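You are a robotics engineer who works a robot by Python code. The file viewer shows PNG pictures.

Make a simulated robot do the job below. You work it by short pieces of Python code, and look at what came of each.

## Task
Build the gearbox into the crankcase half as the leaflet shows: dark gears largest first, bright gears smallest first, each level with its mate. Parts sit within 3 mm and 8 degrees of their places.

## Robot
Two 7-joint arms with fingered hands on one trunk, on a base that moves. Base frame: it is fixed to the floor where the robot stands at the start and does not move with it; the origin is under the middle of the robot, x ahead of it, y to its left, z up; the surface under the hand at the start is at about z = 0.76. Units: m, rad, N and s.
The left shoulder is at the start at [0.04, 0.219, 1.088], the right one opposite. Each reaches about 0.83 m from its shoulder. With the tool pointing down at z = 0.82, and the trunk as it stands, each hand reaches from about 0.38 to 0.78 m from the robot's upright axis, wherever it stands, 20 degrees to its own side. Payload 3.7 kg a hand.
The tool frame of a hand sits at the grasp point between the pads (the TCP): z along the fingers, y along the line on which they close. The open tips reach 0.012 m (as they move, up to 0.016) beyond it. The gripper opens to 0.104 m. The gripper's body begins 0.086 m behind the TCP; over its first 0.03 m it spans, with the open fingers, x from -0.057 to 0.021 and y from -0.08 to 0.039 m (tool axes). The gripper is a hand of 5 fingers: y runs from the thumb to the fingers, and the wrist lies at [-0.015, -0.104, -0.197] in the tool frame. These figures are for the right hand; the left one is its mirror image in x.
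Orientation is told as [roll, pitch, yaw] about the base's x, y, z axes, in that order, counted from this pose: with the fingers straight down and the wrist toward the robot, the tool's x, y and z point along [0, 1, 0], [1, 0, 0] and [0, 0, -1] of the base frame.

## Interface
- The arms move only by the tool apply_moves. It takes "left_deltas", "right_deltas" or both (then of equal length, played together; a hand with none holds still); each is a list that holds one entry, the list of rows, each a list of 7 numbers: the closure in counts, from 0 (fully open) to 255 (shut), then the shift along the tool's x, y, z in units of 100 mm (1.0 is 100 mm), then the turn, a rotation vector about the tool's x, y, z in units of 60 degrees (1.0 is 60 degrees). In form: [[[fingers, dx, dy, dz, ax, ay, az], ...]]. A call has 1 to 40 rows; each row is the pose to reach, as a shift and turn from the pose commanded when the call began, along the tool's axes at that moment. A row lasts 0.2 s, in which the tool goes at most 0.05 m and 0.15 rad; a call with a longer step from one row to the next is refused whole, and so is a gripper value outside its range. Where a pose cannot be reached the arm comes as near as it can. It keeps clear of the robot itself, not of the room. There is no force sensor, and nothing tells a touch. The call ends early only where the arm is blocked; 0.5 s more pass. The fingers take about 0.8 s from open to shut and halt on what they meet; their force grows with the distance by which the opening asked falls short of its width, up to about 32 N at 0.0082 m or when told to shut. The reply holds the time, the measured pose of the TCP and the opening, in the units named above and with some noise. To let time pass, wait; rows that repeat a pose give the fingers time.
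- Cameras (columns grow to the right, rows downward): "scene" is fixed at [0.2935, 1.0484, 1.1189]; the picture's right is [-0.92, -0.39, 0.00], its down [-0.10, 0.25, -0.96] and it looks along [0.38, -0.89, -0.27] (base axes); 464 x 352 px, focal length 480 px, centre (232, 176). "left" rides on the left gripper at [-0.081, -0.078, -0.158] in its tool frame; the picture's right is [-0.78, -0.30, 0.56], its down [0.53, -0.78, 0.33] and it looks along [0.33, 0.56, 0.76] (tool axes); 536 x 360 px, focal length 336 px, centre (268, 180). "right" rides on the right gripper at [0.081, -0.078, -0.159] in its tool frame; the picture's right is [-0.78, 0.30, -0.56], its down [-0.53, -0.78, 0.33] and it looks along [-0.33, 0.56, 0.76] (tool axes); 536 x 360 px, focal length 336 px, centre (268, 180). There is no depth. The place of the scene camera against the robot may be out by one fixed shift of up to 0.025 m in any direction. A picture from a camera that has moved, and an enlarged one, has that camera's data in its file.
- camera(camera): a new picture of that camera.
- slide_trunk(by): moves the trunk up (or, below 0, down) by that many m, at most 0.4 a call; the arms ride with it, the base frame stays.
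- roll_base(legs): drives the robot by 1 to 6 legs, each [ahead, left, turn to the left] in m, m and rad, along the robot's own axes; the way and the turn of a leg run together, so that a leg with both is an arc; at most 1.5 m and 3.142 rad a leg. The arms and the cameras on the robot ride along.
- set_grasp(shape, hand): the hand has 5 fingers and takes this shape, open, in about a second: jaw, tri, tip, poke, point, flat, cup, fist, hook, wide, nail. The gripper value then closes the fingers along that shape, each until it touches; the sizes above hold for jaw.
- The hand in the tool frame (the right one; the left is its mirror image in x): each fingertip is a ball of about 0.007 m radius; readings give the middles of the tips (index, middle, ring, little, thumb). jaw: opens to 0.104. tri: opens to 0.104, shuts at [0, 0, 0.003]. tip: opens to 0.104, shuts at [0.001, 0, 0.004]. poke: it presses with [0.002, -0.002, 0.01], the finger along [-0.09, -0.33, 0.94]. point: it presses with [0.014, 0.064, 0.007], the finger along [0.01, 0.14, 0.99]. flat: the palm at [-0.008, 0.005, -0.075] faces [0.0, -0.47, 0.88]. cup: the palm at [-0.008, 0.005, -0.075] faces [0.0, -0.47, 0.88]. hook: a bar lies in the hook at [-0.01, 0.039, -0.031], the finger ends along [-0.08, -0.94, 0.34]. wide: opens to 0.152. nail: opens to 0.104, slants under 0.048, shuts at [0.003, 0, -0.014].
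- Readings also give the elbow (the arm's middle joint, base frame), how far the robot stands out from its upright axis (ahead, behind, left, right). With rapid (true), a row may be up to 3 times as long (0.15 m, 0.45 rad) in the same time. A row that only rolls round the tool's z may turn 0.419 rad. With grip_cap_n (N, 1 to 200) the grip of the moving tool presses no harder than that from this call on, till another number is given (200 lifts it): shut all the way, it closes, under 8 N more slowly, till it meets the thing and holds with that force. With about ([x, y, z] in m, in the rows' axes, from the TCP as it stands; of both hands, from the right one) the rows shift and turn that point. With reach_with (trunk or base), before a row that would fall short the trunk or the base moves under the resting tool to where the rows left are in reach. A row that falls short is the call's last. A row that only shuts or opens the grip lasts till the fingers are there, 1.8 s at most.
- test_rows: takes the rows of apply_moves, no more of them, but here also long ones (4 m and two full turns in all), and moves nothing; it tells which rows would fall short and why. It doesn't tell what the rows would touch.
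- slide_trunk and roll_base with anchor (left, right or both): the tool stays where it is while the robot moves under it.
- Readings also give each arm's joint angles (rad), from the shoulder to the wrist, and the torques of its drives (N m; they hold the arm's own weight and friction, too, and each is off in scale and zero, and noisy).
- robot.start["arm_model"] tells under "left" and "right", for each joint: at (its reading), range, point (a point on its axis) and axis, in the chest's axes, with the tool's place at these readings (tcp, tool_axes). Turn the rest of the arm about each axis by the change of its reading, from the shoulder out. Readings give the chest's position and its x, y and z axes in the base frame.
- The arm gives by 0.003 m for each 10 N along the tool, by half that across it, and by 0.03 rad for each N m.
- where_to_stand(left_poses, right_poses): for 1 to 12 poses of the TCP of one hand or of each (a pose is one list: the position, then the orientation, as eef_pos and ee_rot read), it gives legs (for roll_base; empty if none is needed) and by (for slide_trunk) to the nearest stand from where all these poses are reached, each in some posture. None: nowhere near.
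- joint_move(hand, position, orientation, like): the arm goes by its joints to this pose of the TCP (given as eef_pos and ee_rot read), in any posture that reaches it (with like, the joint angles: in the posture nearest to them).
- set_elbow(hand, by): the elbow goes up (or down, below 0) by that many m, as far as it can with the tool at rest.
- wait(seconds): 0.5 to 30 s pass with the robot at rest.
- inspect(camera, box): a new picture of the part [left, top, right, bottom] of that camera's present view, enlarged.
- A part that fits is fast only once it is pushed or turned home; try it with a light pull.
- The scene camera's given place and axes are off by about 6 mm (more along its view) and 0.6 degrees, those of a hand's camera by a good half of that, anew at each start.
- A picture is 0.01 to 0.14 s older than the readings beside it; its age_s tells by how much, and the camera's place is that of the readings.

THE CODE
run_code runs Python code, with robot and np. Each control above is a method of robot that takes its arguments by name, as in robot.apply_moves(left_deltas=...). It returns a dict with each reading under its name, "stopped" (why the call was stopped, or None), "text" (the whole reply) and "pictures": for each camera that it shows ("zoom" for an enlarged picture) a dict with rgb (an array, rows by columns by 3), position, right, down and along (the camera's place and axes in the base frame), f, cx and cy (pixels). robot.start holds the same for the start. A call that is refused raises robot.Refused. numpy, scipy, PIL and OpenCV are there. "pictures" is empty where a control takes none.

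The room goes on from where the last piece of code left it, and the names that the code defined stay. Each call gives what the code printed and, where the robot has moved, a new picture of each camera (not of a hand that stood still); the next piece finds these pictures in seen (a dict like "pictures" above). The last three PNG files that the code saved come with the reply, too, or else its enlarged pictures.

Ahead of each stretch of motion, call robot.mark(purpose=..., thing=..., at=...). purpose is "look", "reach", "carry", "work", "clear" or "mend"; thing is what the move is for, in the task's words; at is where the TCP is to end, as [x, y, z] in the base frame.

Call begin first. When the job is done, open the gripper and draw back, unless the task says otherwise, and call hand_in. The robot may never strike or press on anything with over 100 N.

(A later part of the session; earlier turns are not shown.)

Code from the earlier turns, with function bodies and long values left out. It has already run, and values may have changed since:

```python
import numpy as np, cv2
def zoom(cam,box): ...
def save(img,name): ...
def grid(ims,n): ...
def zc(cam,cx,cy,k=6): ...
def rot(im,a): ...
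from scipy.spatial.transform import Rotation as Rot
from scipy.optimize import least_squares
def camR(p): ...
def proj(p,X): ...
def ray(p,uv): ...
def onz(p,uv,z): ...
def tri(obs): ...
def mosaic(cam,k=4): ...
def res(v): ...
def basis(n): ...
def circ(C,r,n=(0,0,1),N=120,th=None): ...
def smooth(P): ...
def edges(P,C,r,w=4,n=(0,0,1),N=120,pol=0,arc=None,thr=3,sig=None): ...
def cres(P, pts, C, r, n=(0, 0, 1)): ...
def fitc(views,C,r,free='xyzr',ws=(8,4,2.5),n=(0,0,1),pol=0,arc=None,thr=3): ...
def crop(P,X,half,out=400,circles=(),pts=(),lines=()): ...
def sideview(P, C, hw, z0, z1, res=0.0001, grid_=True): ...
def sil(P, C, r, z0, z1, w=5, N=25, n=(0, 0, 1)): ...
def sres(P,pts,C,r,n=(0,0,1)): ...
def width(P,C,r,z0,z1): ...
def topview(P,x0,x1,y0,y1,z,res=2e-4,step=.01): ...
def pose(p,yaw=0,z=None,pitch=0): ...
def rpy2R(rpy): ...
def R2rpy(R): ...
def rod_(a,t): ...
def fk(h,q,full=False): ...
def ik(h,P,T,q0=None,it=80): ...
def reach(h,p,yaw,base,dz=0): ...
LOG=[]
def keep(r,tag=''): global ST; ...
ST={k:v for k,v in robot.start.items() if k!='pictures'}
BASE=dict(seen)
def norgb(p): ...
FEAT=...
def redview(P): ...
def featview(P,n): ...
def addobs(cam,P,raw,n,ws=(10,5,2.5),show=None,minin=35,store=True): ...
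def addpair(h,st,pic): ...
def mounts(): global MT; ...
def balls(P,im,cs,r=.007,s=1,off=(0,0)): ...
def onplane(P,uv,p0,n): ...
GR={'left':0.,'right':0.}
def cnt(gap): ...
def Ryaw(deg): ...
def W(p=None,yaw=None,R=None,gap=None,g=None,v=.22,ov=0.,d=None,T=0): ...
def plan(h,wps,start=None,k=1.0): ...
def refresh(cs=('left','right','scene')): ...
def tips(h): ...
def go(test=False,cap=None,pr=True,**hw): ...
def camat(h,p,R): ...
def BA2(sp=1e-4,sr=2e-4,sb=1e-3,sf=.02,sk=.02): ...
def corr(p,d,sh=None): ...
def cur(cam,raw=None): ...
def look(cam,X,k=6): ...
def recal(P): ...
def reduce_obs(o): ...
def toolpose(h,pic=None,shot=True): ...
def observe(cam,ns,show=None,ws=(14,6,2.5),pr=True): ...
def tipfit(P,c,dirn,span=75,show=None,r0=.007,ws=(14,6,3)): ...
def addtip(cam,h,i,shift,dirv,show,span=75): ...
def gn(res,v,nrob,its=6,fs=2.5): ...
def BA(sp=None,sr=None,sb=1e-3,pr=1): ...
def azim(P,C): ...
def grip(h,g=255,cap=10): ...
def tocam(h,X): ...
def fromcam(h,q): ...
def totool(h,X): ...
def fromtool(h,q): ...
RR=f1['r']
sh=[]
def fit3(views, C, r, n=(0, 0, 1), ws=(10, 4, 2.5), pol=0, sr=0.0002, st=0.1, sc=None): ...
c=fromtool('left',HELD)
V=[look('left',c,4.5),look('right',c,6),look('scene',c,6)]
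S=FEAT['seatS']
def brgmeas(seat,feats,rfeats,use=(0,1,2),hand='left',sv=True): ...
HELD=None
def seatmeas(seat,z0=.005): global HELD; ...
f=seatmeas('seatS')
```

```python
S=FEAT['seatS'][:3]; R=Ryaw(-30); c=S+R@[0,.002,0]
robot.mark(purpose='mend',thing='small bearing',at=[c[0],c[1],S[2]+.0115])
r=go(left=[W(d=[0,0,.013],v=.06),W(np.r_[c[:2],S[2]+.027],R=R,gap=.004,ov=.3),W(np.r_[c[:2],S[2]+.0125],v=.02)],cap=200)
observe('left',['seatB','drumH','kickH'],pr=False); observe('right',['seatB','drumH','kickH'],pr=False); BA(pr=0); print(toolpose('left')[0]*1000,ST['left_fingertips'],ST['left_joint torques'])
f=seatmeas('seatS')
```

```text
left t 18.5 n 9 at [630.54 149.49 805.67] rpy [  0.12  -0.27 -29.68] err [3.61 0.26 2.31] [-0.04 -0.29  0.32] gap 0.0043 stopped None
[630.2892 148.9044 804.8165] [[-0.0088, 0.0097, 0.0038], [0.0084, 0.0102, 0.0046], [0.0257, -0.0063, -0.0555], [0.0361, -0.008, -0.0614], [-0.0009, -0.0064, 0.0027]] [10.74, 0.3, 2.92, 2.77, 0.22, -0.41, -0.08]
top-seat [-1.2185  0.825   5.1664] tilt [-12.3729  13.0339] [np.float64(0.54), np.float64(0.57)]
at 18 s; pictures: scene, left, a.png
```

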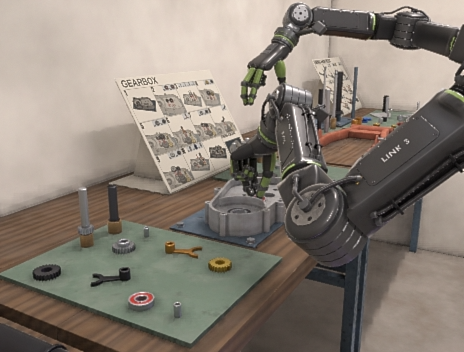

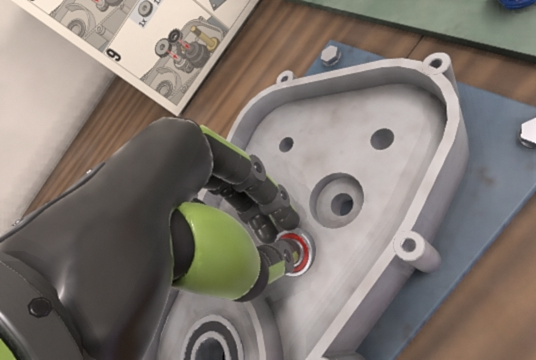

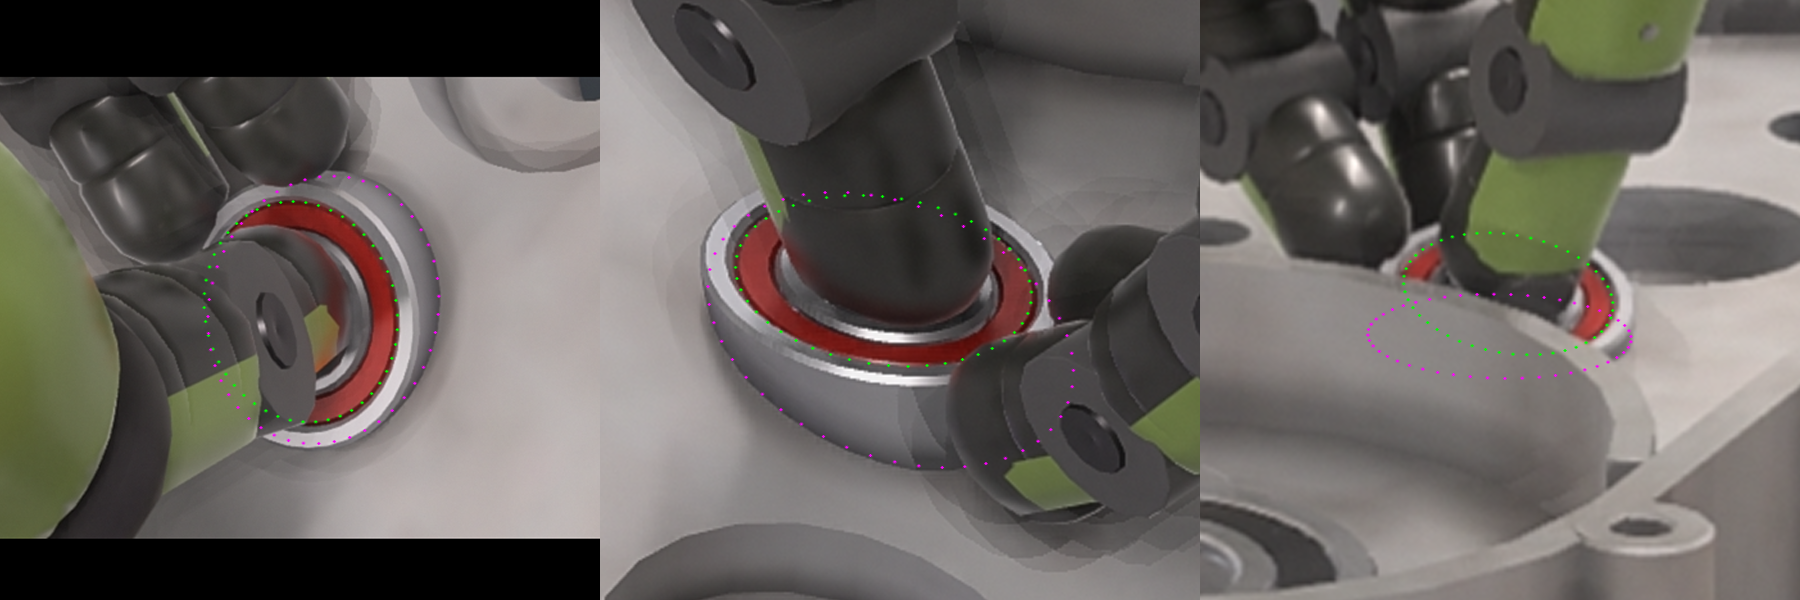

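```python
def force(h,st,ref,off=(0,0,.01)):
    p,T,pts,ax=fk(h,st[h+'_joint angles'],True); X=p+T@np.array(off); J=np.cross(ax,X-pts)
    d=np.array(st[h+'_joint torques'])-np.array(ref[h+'_joint torques']); w=1/np.array([1,1,.6,.6,.2,.2,.15])
    Fv=np.linalg.lstsq(J*w[:,None],d*w,rcond=None)[0]; return np.round(Fv,1),np.round(d-J@Fv,2)
ref=LOG[-4][1]; print(ref['time_s'])
for tag,st in LOG[-3:]: print(st['time_s'],force('left',st,ref),st['left_joint torques'])
r=robot.test_rows(left_deltas=[[[GR['left'],0,0,0,0,0,0]]]); print(r['text']); print(tips('left'))
S=FEAT['seatS']; V=[look('left',S[:3],6),look('right',S[:3],6),look('scene',S[:3]+[0,0,.005],6)]
save(grid([cv2.resize(P['rgb'],None,fx=1.5,fy=1.5,interpolation=cv2.INTER_CUBIC) for P in V],2),'a.png')
```

```text
14.3
15.2 (array([-2.7,  1.3, -1.3]), array([-0.24,  0.5 , -0.21,  0.3 , -0.05,  0.02,  0.05])) [11.53, 0.09, 3.69, 4.09, -0.06, 0.02, 0.01]
16.2 (array([-0.2, -0.1,  0.1]), array([ 0.48, -0.34, -0.14, -0.13, -0.  , -0.03, -0.01])) [13.59, -1.29, 4.58, 3.86, -0.43, 0.6, 0.0]
18.5 (array([-3.1,  1.6, -4.5]), array([ 0.5 ,  0.1 , -0.01, -0.2 ,  0.05,  0.  , -0.01])) [10.74, 0.3, 2.92, 2.77, 0.22, -0.41, -0.08]
every row is in reach
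left fingertips at the last pose, as now bent (base frame): [[0.632, 0.137, 0.798], [0.64, 0.152, 0.798], [0.634, 0.175, 0.858], [0.639, 0.185, 0.864], [0.621, 0.152, 0.8]]
[[0.6344 0.1365 0.801 ]
 [0.6433 0.1511 0.8003]
 [0.6373 0.1744 0.8603]
 [0.6409 0.1843 0.8662]
 [0.6243 0.1513 0.8021]]
at 18 s; pictures: scene, a.png
```

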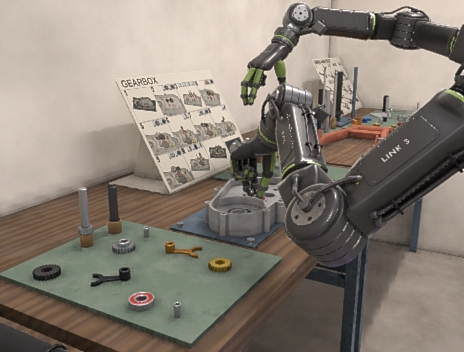

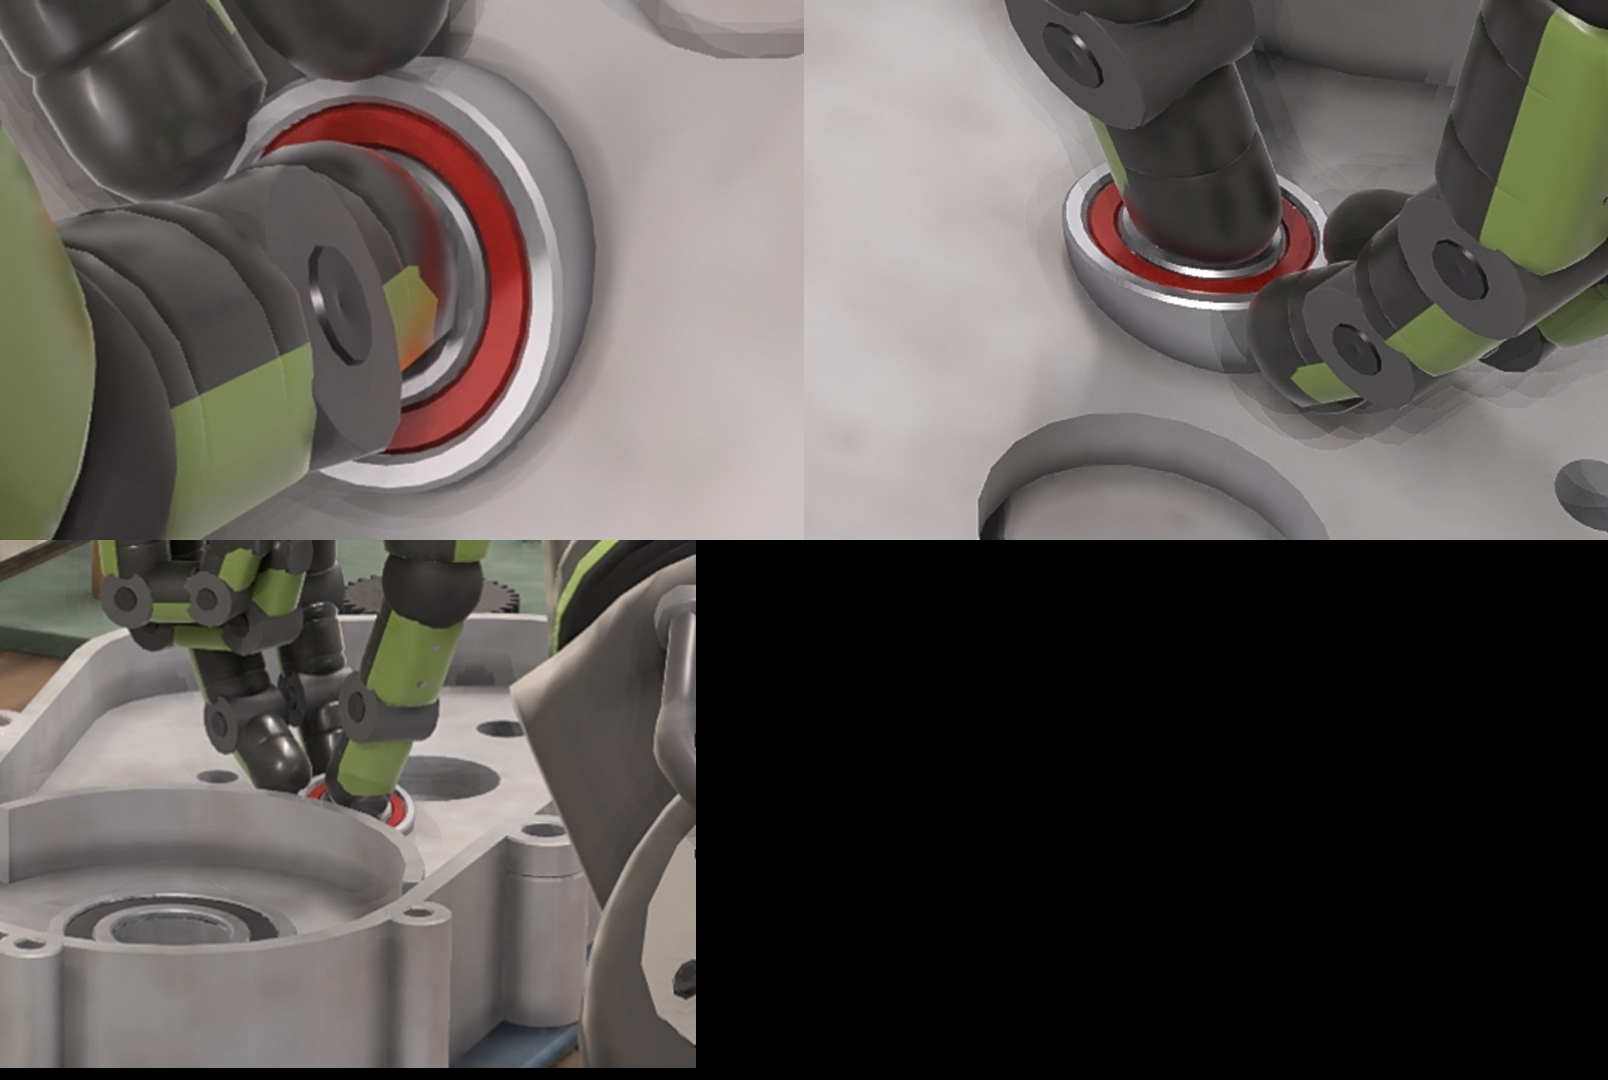

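```python
robot.mark(purpose='mend',thing='small bearing',at=(toolpose('left')[0]+[.005,-.004,.001]).tolist())
r=go(left=[W(d=[.0085,-.005,.003],gap=.009,T=1.0)])
observe('left',['seatB','drumH','kickH'],pr=False); observe('right',['seatB','drumH','kickH'],pr=False); BA(pr=0); print(toolpose('left')[0]*1000,(tips('left')[[0,1,4]]-FEAT['seatS'][:3])*1000,force('left',ST,ref))
f=seatmeas('seatS')
```

```text
left t 20.0 n 5 at [635.95 145.28 806.45] rpy [  0.09   0.22 -29.74] err [-2.84  1.38 -1.36] [ 0.22  0.43 -0.04] gap 0.0075 stopped None
[636.1191 145.0845 806.2766] [[ 14.9158 -17.7199  11.443 ]
 [ 24.7628  -3.3057  11.1636]
 [  1.3351  -0.9782  12.2309]] (array([ 2. , -1.4, -1.4]), array([ 0.78, -0.36, -0.1 , -0.29,  0.04, -0.02, -0.04]))
top-seat [ 0.3595 -0.4784  7.9594] tilt [0.3744 0.9087] [np.float64(0.43), np.float64(0.33)]
at 20 s; pictures: scene, left, a.png
```

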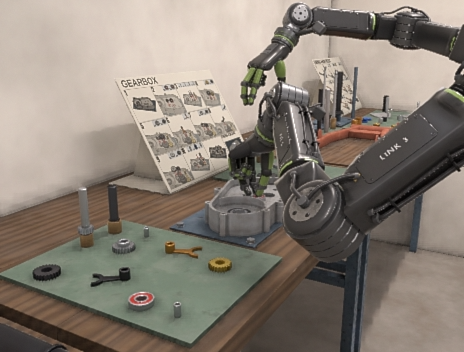

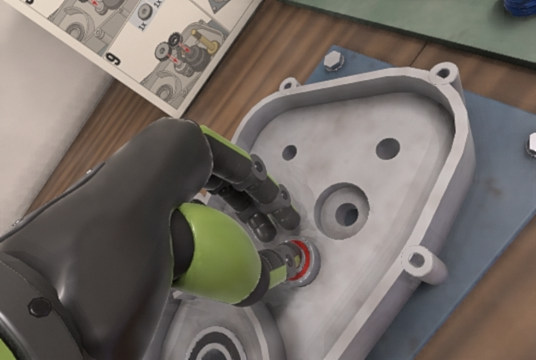

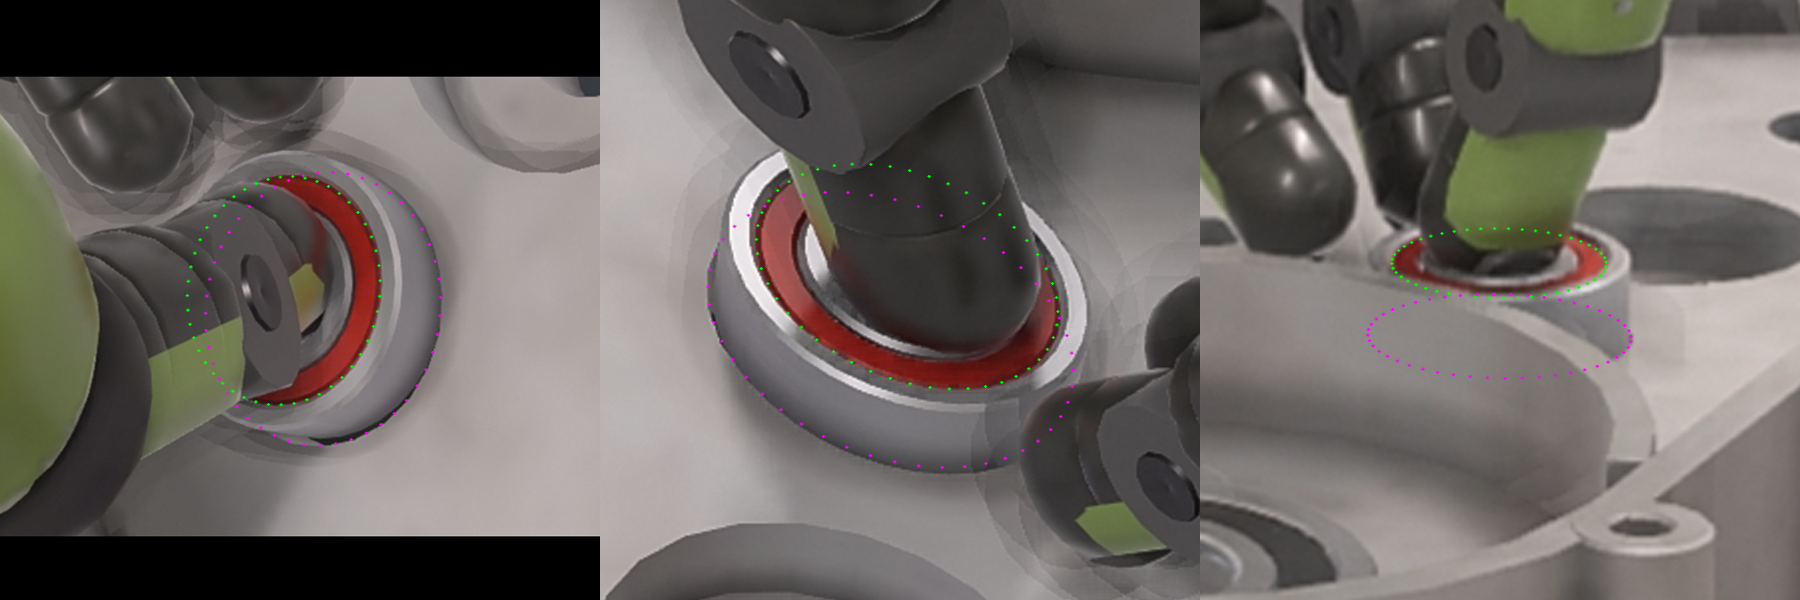

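```python
p,R=toolpose('left'); tl=np.array([0,-.0115,.0035]); th=p+R@tl
Rn=R@Rot.from_rotvec([-np.radians(13),0,0]).as_matrix(); print(Rn[:,2],Rn[:,1])
thn=th+[-.003,.0019,-.0095]; pn=thn-Rn@tl
print((pn+Rn@np.array([0,.011,.004])-FEAT['seatS'][:3])*1000,(thn-FEAT['seatS'][:3])*1000)
assert Rn[2,1]>0
robot.mark(purpose='work',thing='small bearing',at=pn.tolist())
r=go(left=[W(pn,R=Rn,T=1.4)])
observe('left',['seatB','drumH','kickH'],pr=False); observe('right',['seatB','drumH','kickH'],pr=False); BA(pr=0); print(toolpose('left')[0]*1000,(tips('left')[[0,1,4]]-FEAT['seatS'][:3])*1000,force('left',ST,ref))
f=seatmeas('seatS')
```

```text
[ 0.1928 -0.1085 -0.9752] [ 0.8466 -0.4841  0.2213]
[17.0197 -8.6093  6.8271] [-2.1249  2.337   2.3365]
left t 21.8 n 7 at [631.04 148.85 802.08] rpy [ -0.17 -12.87 -29.79] err [-1.15  1.34  2.81] [-0.26  0.05 -0.09] gap 0.0076 stopped None
[630.6929 148.058  802.8382] [[  9.8655 -15.0767  10.4572]
 [ 19.7653  -0.696   10.4254]
 [ -0.0966   0.5494   9.5506]] (array([ 3.3, -4.4, -7.6]), array([-0.7 ,  0.88, -0.2 ,  0.31, -0.05,  0.09, -0.02]))
top-seat [-0.9142  1.0582  4.7716] tilt [-13.2034  14.0539] [np.float64(0.71), np.float64(0.64)]
at 22 s; pictures: scene, left, a.png
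```

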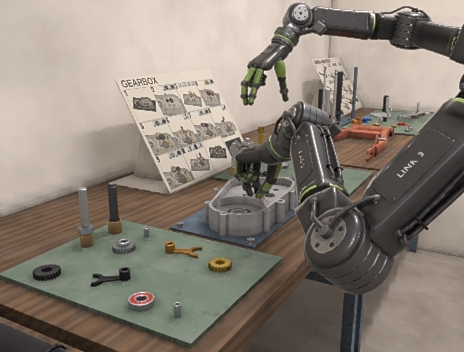

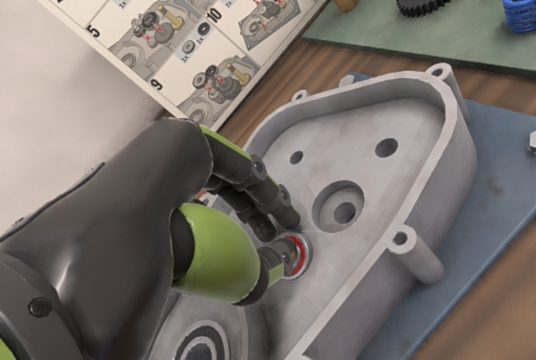

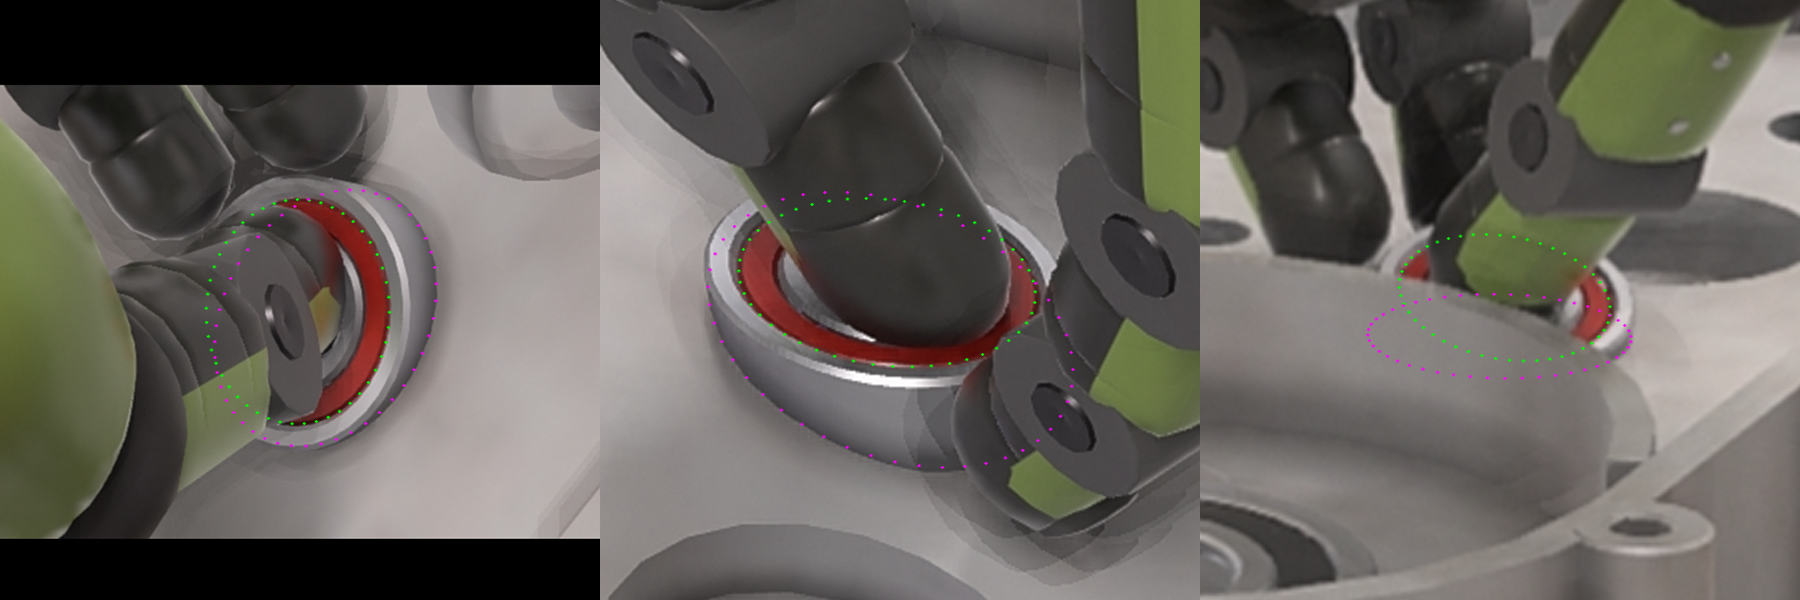

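```python
def cmdpose(h):
    # commanded pose minus actual, from the fingertips that test_rows reports (1 mm steps)
    import re,ast
    t=robot.test_rows(**{h+'_deltas':[[[GR[h],0,0,0,0,0,0]]]})['text']; l=[x for x in t.split('\n') if x.startswith(h+' fingertips')][0]
    T=np.array(ast.literal_eval(l.split(': ')[1])); return (T-tips(h)).mean(0)
off=cmdpose('left'); print('command - actual',off*1000)
S=FEAT['seatS'][:3]; R=Ryaw(-40); u=np.array([np.cos(np.radians(-44)),np.sin(np.radians(-44)),0]); tl=np.array([0,-.0117,.0035])
tgt=S+u*.0072+[0,0,.021]-R@tl
p=toolpose('left')[0]
robot.mark(purpose='mend',thing='small bearing',at=tgt.tolist())
r=go(left=[W(p+[0,0,.016]-off,v=.05),W(tgt-off,R=R,ov=.4,T=.9)])
observe('left',['seatB','drumH','kickH'],pr=False); observe('right',['seatB','drumH','kickH'],pr=False); BA(pr=0); print(toolpose('left')[0]*1000,tgt*1000,(tips('left')[[0,1,4]]-FEAT['seatS'][:3])*1000,force('left',ST,ref),cmdpose('left')*1000)
f=seatmeas('seatS')
th=fromtool('left',tl); V=[look('left',th,4.5),look('right',th,6),look('scene',th,6)]
save(grid([crop(P,th-[0,0,.006],.026,600,[(f['C'],f['r'],f['n']),(th,.0078,th-P['position'])]) for P in V],3),'b.png')
```

```text
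command - actual [ 1.5948 -1.0829 -4.3688]
left t 23.8 n 7 at [640.4  135.37 816.05] rpy [  0.02  -0.21 -40.25] err [ 2.47 -3.56 -3.68] [-0.12 -0.17 -0.25] gap 0.0096 stopped None
[639.6244 136.2325 816.4772] [639.5253 137.8488 815.3646] [[ 16.3677 -28.1156  21.4993]
 [ 28.3679 -14.5596  21.5095]
 [  4.1932  -7.1976  23.6221]] (array([ 0.2, -0.2,  0.6]), array([ 0.31,  0.92,  0.32, -0.49,  0.17,  0.07, -0.02])) [ 0.1981  2.1771 -1.3788]
top-seat [-1.1098  0.9491  5.2871] tilt [-14.2782  16.7468] [np.float64(0.51), np.float64(0.21)]
at 24 s; pictures: scene, left, a.png, b.png
```

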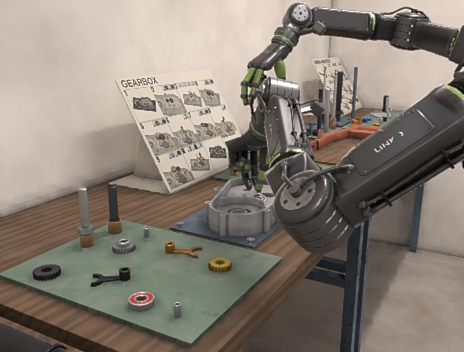

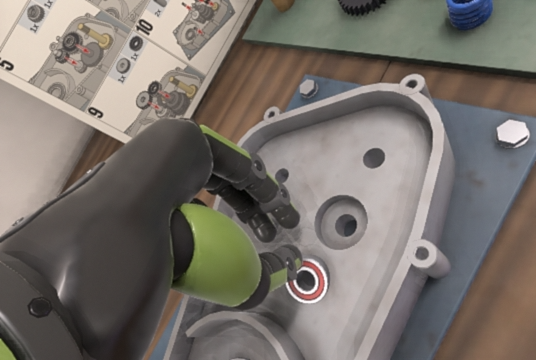

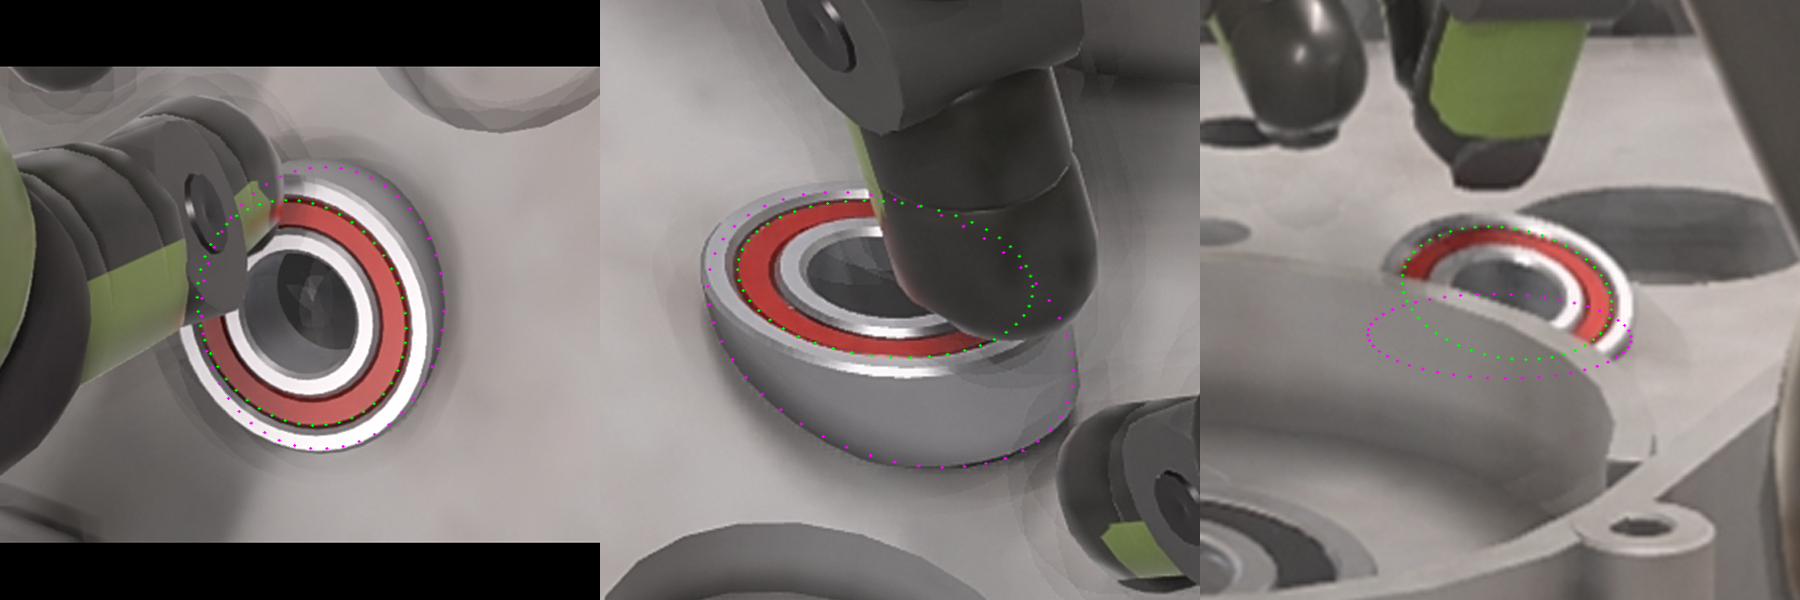

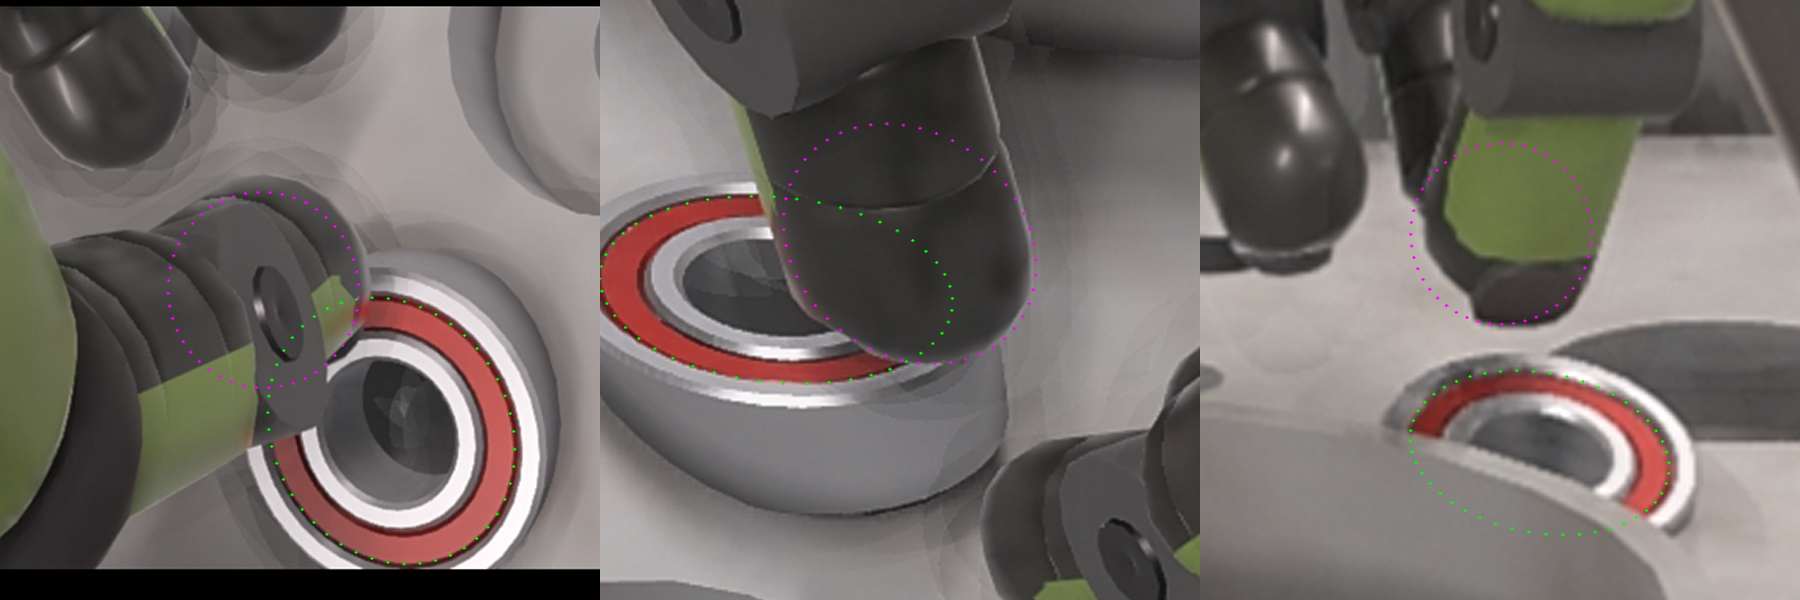

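```python
u=np.array([np.cos(np.radians(-48.5)),np.sin(np.radians(-48.5)),0])
robot.mark(purpose='mend',thing='small bearing',at=(toolpose('left')[0]+[0,0,-.010]).tolist())
r=go(left=[W(d=-.0016*u+[0,0,-.005],T=.6),W(d=.002*u+[0,0,-.005],T=1.0,ov=.2)])
observe('left',['seatB','drumH','kickH'],pr=False); observe('right',['seatB','drumH','kickH'],pr=False); BA(pr=0); print((fromtool('left',tl)-FEAT['seatS'][:3])*1000,force('left',ST,ref),cmdpose('left')*1000)
f=seatmeas('seatS')
```

```text
left t 25.7 n 8 at [639.75 136.27 810.62] rpy [  0.    -0.35 -40.2 ] err [-0.14  0.34  4.14] [-0.11 -0.09  0.05] gap 0.0078 stopped None
[ 5.048  -5.761  16.1067] (array([ 0.6, -0.6, -6.2]), array([ 0.95,  0.11, -0.05, -0.44,  0.11,  0.02, -0.08])) [ 0.6759  0.759  -5.4257]
top-seat [-1.1612  0.8252  5.1733] tilt [-14.3046  15.3288] [np.float64(0.58), np.float64(0.62)]
at 26 s; pictures: scene, left, a.png
```

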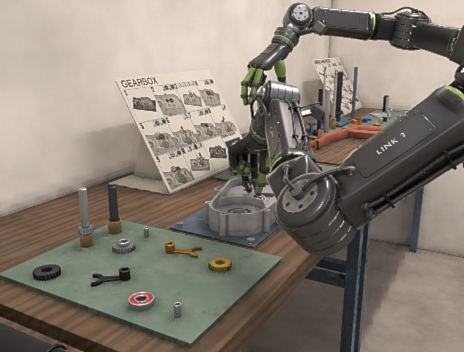

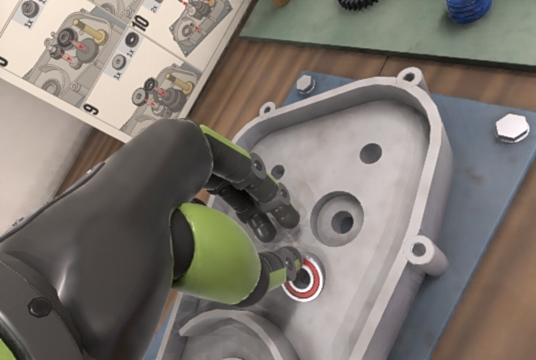

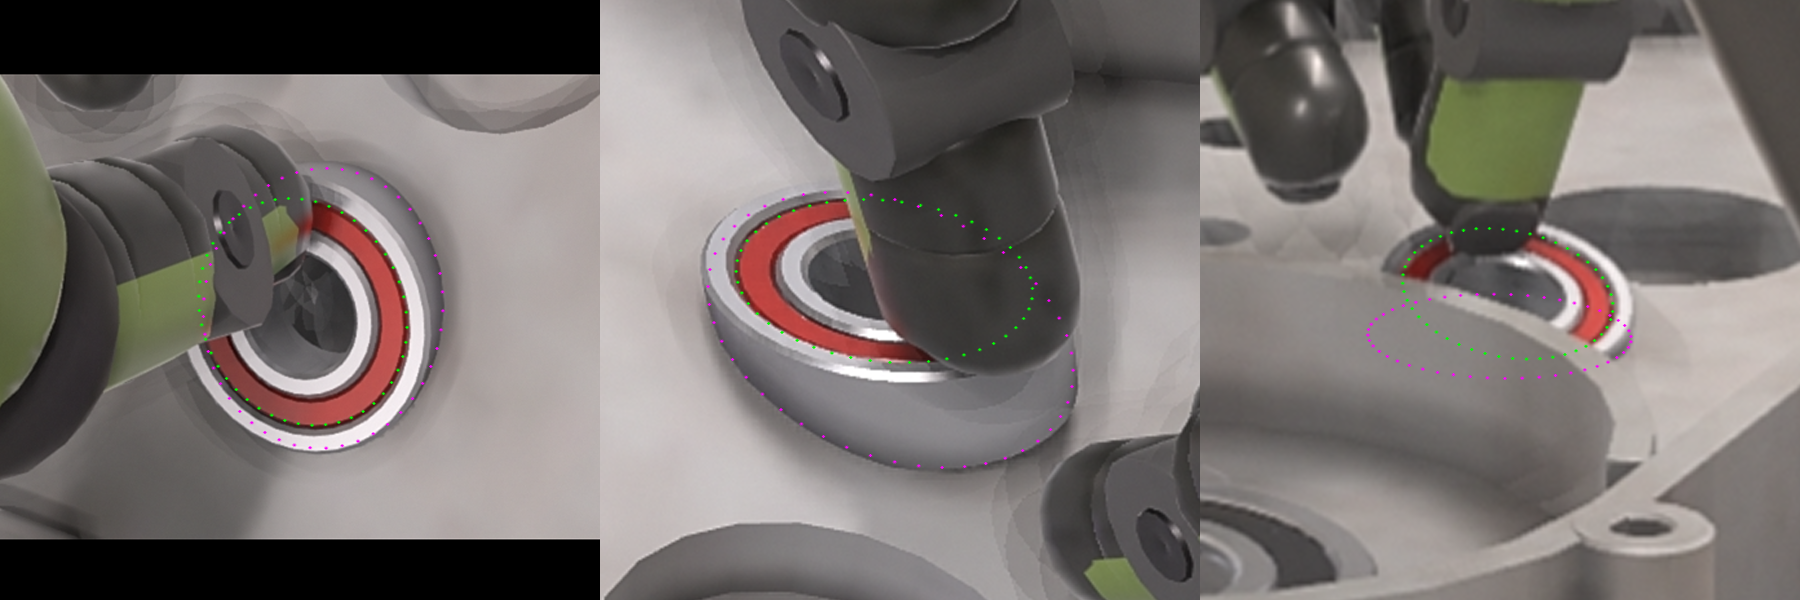

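```python
r=go(left=[W(d=.0042*u+[0,0,.001],T=.8)])
observe('left',['seatB','drumH','kickH'],pr=False); observe('right',['seatB','drumH','kickH'],pr=False); BA(pr=0); print((fromtool('left',tl)-FEAT['seatS'][:3])*1000,force('left',ST,ref),cmdpose('left')*1000)
f=seatmeas('seatS')
```

```text
left t 26.9 n 4 at [641.67 133.99 810.4 ] rpy [ -0.06  -0.12 -40.33] err [-0.32  0.37 -1.23] [ 0.1   0.22 -0.13] gap 0.0091 stopped None
[ 8.2296 -8.3304 16.3393] (array([ 2.6, -2.8, -7. ]), array([ 0.8 ,  0.07,  0.04, -0.47,  0.1 ,  0.  , -0.02])) [ 0.0372  0.5422 -4.7432]
top-seat [-0.9581  0.9479  5.0941] tilt [-12.6907  14.9702] [np.float64(0.61), np.float64(0.24)]
at 27 s; pictures: scene, a.png
```

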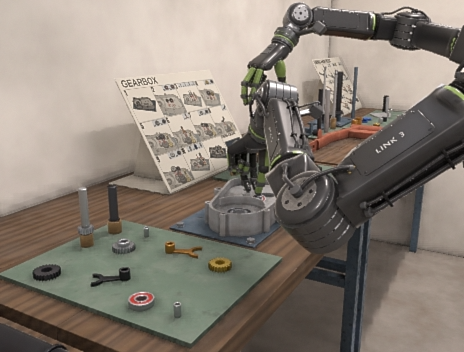

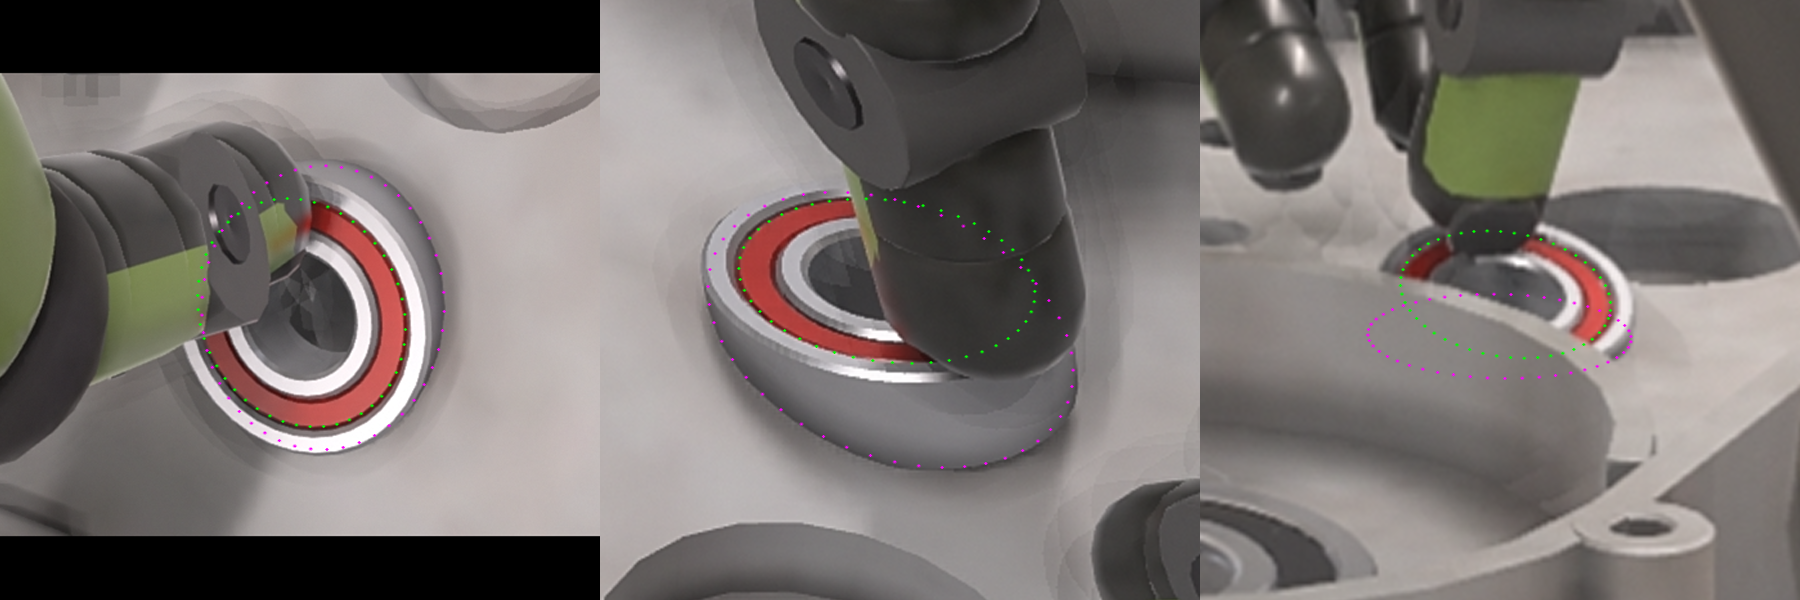

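```python
r=go(left=[W(d=.0012*u+[0,0,.002],T=.8)])
observe('left',['seatB','drumH','kickH'],pr=False); observe('right',['seatB','drumH','kickH'],pr=False); BA(pr=0); print((fromtool('left',tl)-FEAT['seatS'][:3])*1000,force('left',ST,ref),cmdpose('left')*1000,ST['left_fingertips'][4])
f=seatmeas('seatS')
```

```text
left t 28.1 n 4 at [643.95 133.24 808.38] rpy [ -0.    -0.25 -40.25] err [ 0.83 -0.04 -4.46] [-0.04 -0.14  0.08] gap 0.0093 stopped None
[ 9.5331 -9.6029 13.7557] (array([-0.5,  0.1,  1.5]), array([ 0.92,  0.07,  0.14, -0.63,  0.13, -0.  ,  0.01])) [-0.1244  0.6836 -0.1306] [-0.0004, -0.0122, 0.0032]
top-seat [-0.1241  0.0203 -0.6563] tilt [ 0.8183 -0.8509] [np.float64(0.19), np.float64(0.45)]
at 28 s; pictures: scene, a.png
```

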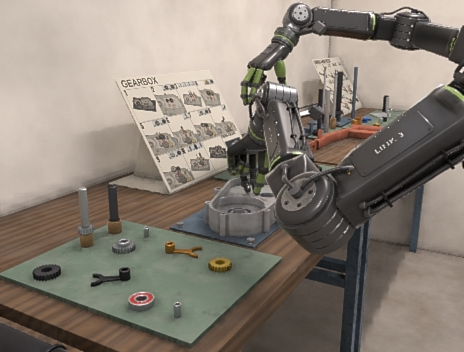

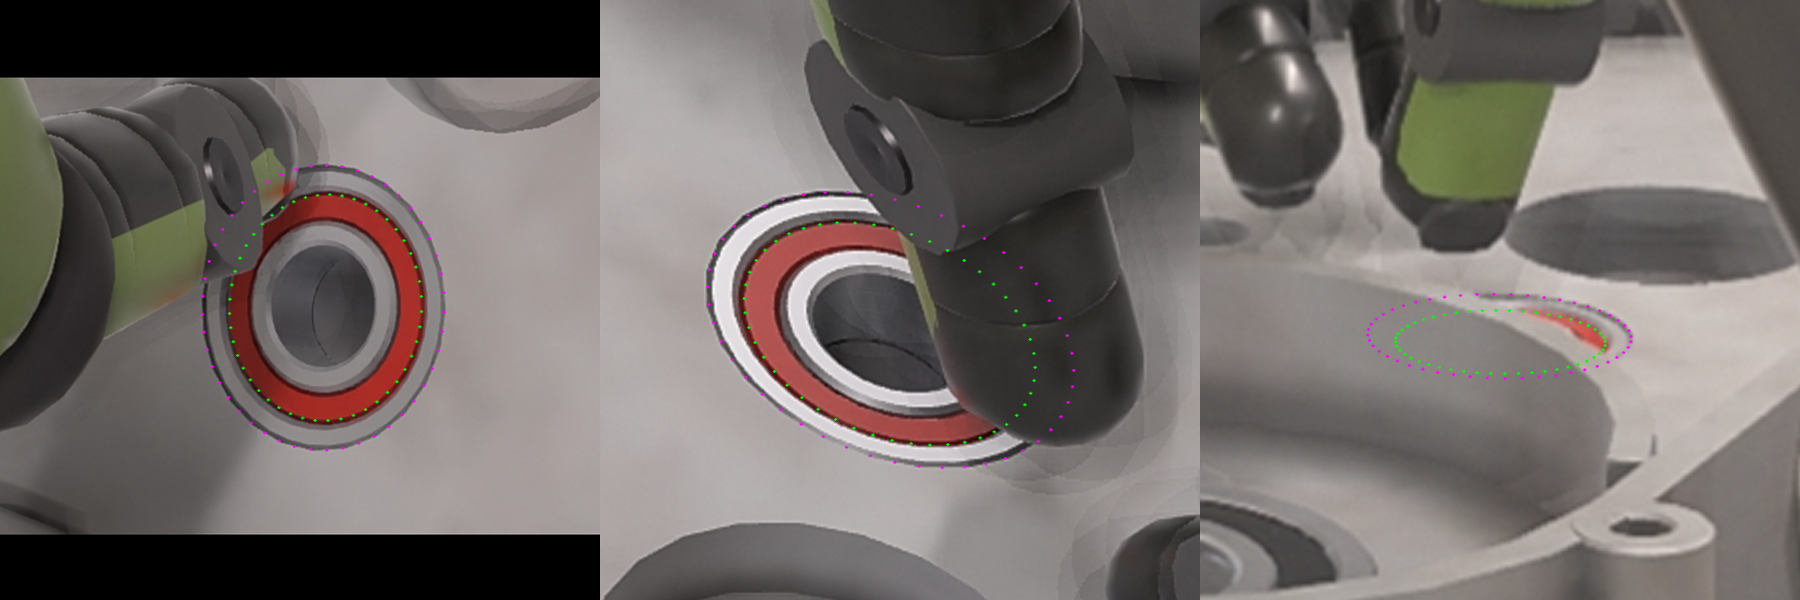

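```python
RS=RR
ZM=FEAT['gearY'][2]-.009; b=FEAT['brgB'][:3]; R=Ryaw(-25); print(b,ZM)
tgt=np.r_[b[:2],ZM+.0165]-R@[0,.0008,0]; p=toolpose('left')[0]
robot.mark(purpose='reach',thing='big bearing',at=(tgt-[0,0,.005]).tolist())
r=go(left=[W(np.r_[p[:2],.85],v=.15),W(np.r_[tgt[:2],.85],R=R,gap=.047,ov=.5),W(tgt,v=.12,ov=.3)])
sh=[]; observe('left',['gearY','forkO','forkB','brgB'],sh,ws=(25,8,3)); BA(pr=1)
b=FEAT['brgB'][:3]; print(totool('left',b)*1000,toolpose('left')[0]*1000,cmdpose('left')*1000)
def showgrip(h,X,half=.04,cs=('scene',),circles=(),name='a.png'):
    T=tips(h)[[0,1,4]]; V=[look(h,X,min(6,.095/half))]+[look(c,X,6) for c in cs]
    save(grid([crop(P,X,half,640,list(circles)+[(t,.007,t-P['position']) for t in T]) for P in V],len(V)),name); return V
V=showgrip('left',b,circles=[(b,FEAT['brgB'][3])])
```

```text
[0.641  0.5664 0.7785] 0.7690627776493913
left t 32.9 n 19 at [637.81 566.57 790.44] rpy [  0.09   0.08 -25.01] err [-2.48 -0.12  4.88] [ 0.12  0.04 -0.01] gap 0.0462 stopped None
left gearY ok [ 0.6  -0.07] dr 0.02 med 0.20 [97]
left forkO ok [ 0.66 -0.17] dr 0.03 med 0.18 [75]
left forkB ok [ 0.77 -0.02] dr 0.06 med 0.14 [120]
left brgB ok [0.82 0.1 ] dr -0.12 med 0.17 [120]
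cost 61.8 n 124 base [0.0789 0.6997 0.8714]
left [-3.45 -1.36 -4.77  0.3  -2.76 -2.42 -7.25] sd [0.36 0.4  0.64 1.21 0.93 0.79 2.29]
right [ 1.98 -3.16  3.55 -4.73  1.32  5.65  4.6 ] sd [0.53 0.58 0.79 1.18 1.26 0.9  2.19]
scene [-7.99  4.96  4.13 -4.41 -1.61 -1.69  1.16] sd [0.92 0.62 3.49 0.46 0.86 0.6  3.91]
('left', 32.9) [ 0.37  0.23 -0.11 -0.09  0.04 -0.15]
rms mm 0.024 []
[ 1.4377  3.5633 11.7098] [637.3892 566.5381 790.233 ] [ 1.4257  0.7293 -3.1273]
at 33 s; pictures: scene, left, a.png
```

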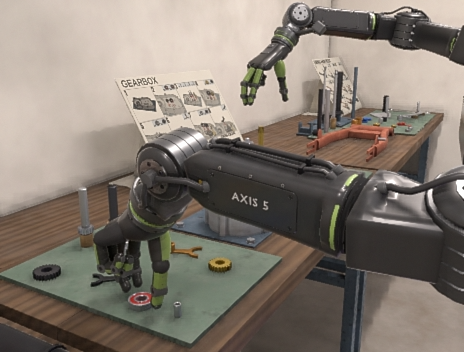

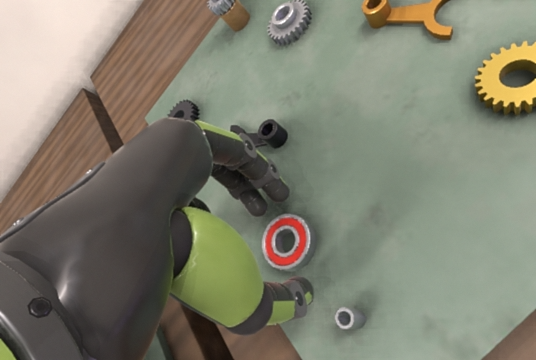

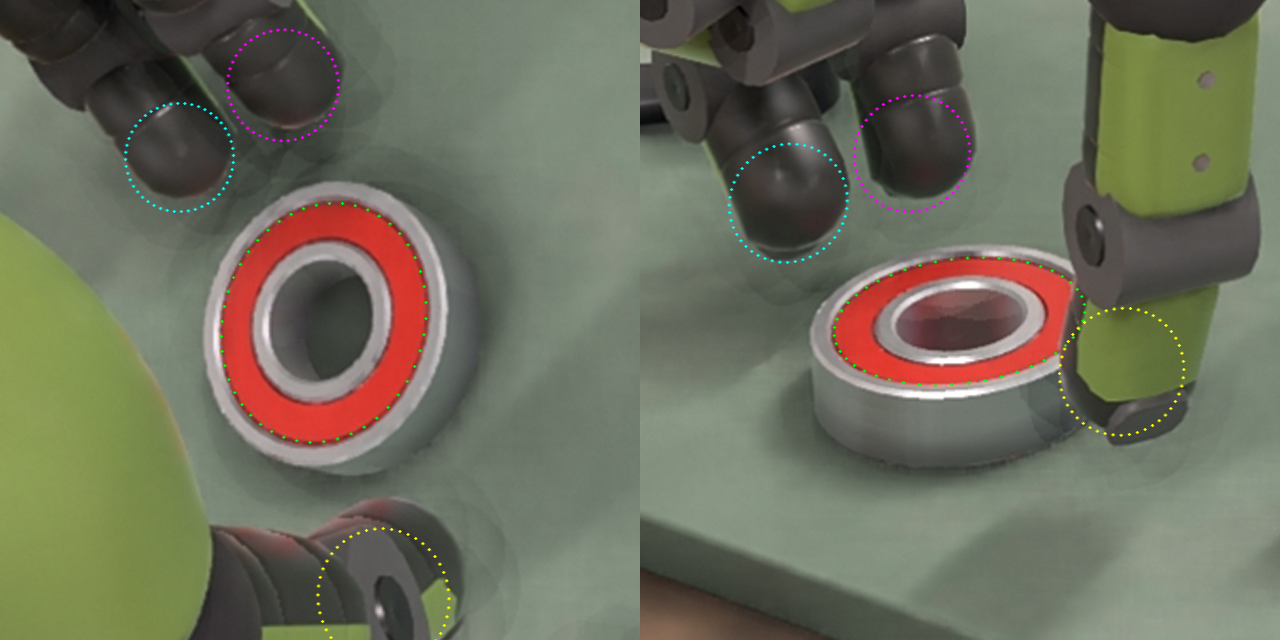

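```python
def go(test=False,cap=None,pr=True,shut=None,**hw):
    pl={h:plan(h,w) for h,w in hw.items()}; n=max(len(x[0]) for x in pl.values()); kw={}
    for h,(rows,path) in pl.items():
        rows=rows+[rows[-1]]*(n-len(rows))
        if shut: rows=rows+[rows[-1]]+[[255. if h==shut else rows[-1][0]]+rows[-1][1:]]
        kw[h+'_deltas']=[rows]
    if test: print(n,'rows',robot.test_rows(**kw)['text']); return pl
    if cap: kw['grip_cap_n']=cap
    r=keep(robot.apply_moves(**kw),'move')
    for h in pl: GR[h]=kw[h+'_deltas'][0][-1][0]
    refresh(('left','right'))
    for h in pl:
        addpair(h,ST,BASE[h]); p,R=toolpose(h); tp,tR,_=pl[h][1][-1]
        if pr: print(h,'t',ST['time_s'],'n',n,'at',np.round(p*1000,2),'rpy',np.round(np.degrees(R2rpy(R)),2),'err',np.round((p-tp)*1000,2),np.round(np.degrees(Rot.from_matrix(R@tR.T).as_rotvec()),2),'gap',ST[h+'_finger_gap'],'stopped',r['stopped'])
    if r['stopped']: print(r['text'])
    return r
ZM=FEAT['gearY'][2]-.009; ref=dict(ST)
tgt=np.r_[b[:2],ZM+.0108]-R@[0,.0005,0]
r=go(left=[W(tgt,R=R,gap=.042,T=.7)],shut='left',cap=5)
observe('left',['gearY','forkO','forkB'],pr=False); BA(pr=0); print(toolpose('left')[0]*1000,tgt*1000,force('left',ST,ref),ST['left_fingertips'])
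b=FEAT['brgB'][:3]; V=[look('left',b,4),look('scene',b,6)]
f=fit3([redview(P) for P in V],b,FEAT['brgB'][3],ws=(20,8,3),pol=-1); print(f['C']*1000,f['r']*2000,f['tilt'],f['med'],b*1000,totool('left',f['C'])*1000)
save(grid([crop(P,b,.034,700,[(f['C'],f['r'],f['n'])]) for P in V],2),'a.png')
```

```text
left t 34.6 n 4 at [642.79 567.07 779.  ] rpy [  0.15  -0.19 -24.91] err [ 2.03  0.5  -0.87] [ 0.05 -0.23  0.09] gap 0.0376 stopped None
left forkO out of view
[642.4394 566.201  779.7507] [640.7642 566.5696 779.8696] (array([ 0.5,  0.2, -4.5]), array([-0.18,  0.46, -0.09, -0.09,  0.07,  0.04, -0.08])) [[-0.0089, 0.0243, 0.0032], [0.0097, 0.0251, 0.003], [0.025, -0.0072, -0.06], [0.0362, -0.0082, -0.0666], [-0.0019, -0.0217, 0.0025]]
[645.0238 564.9666 778.2408] 29.342475735844697 [-0.0611 -0.0293] [np.float64(0.2), np.float64(0.25)] [641.3061 566.56   778.389 ] [-0.0344  2.8589  1.5193]
at 35 s; pictures: scene, left, a.png
```

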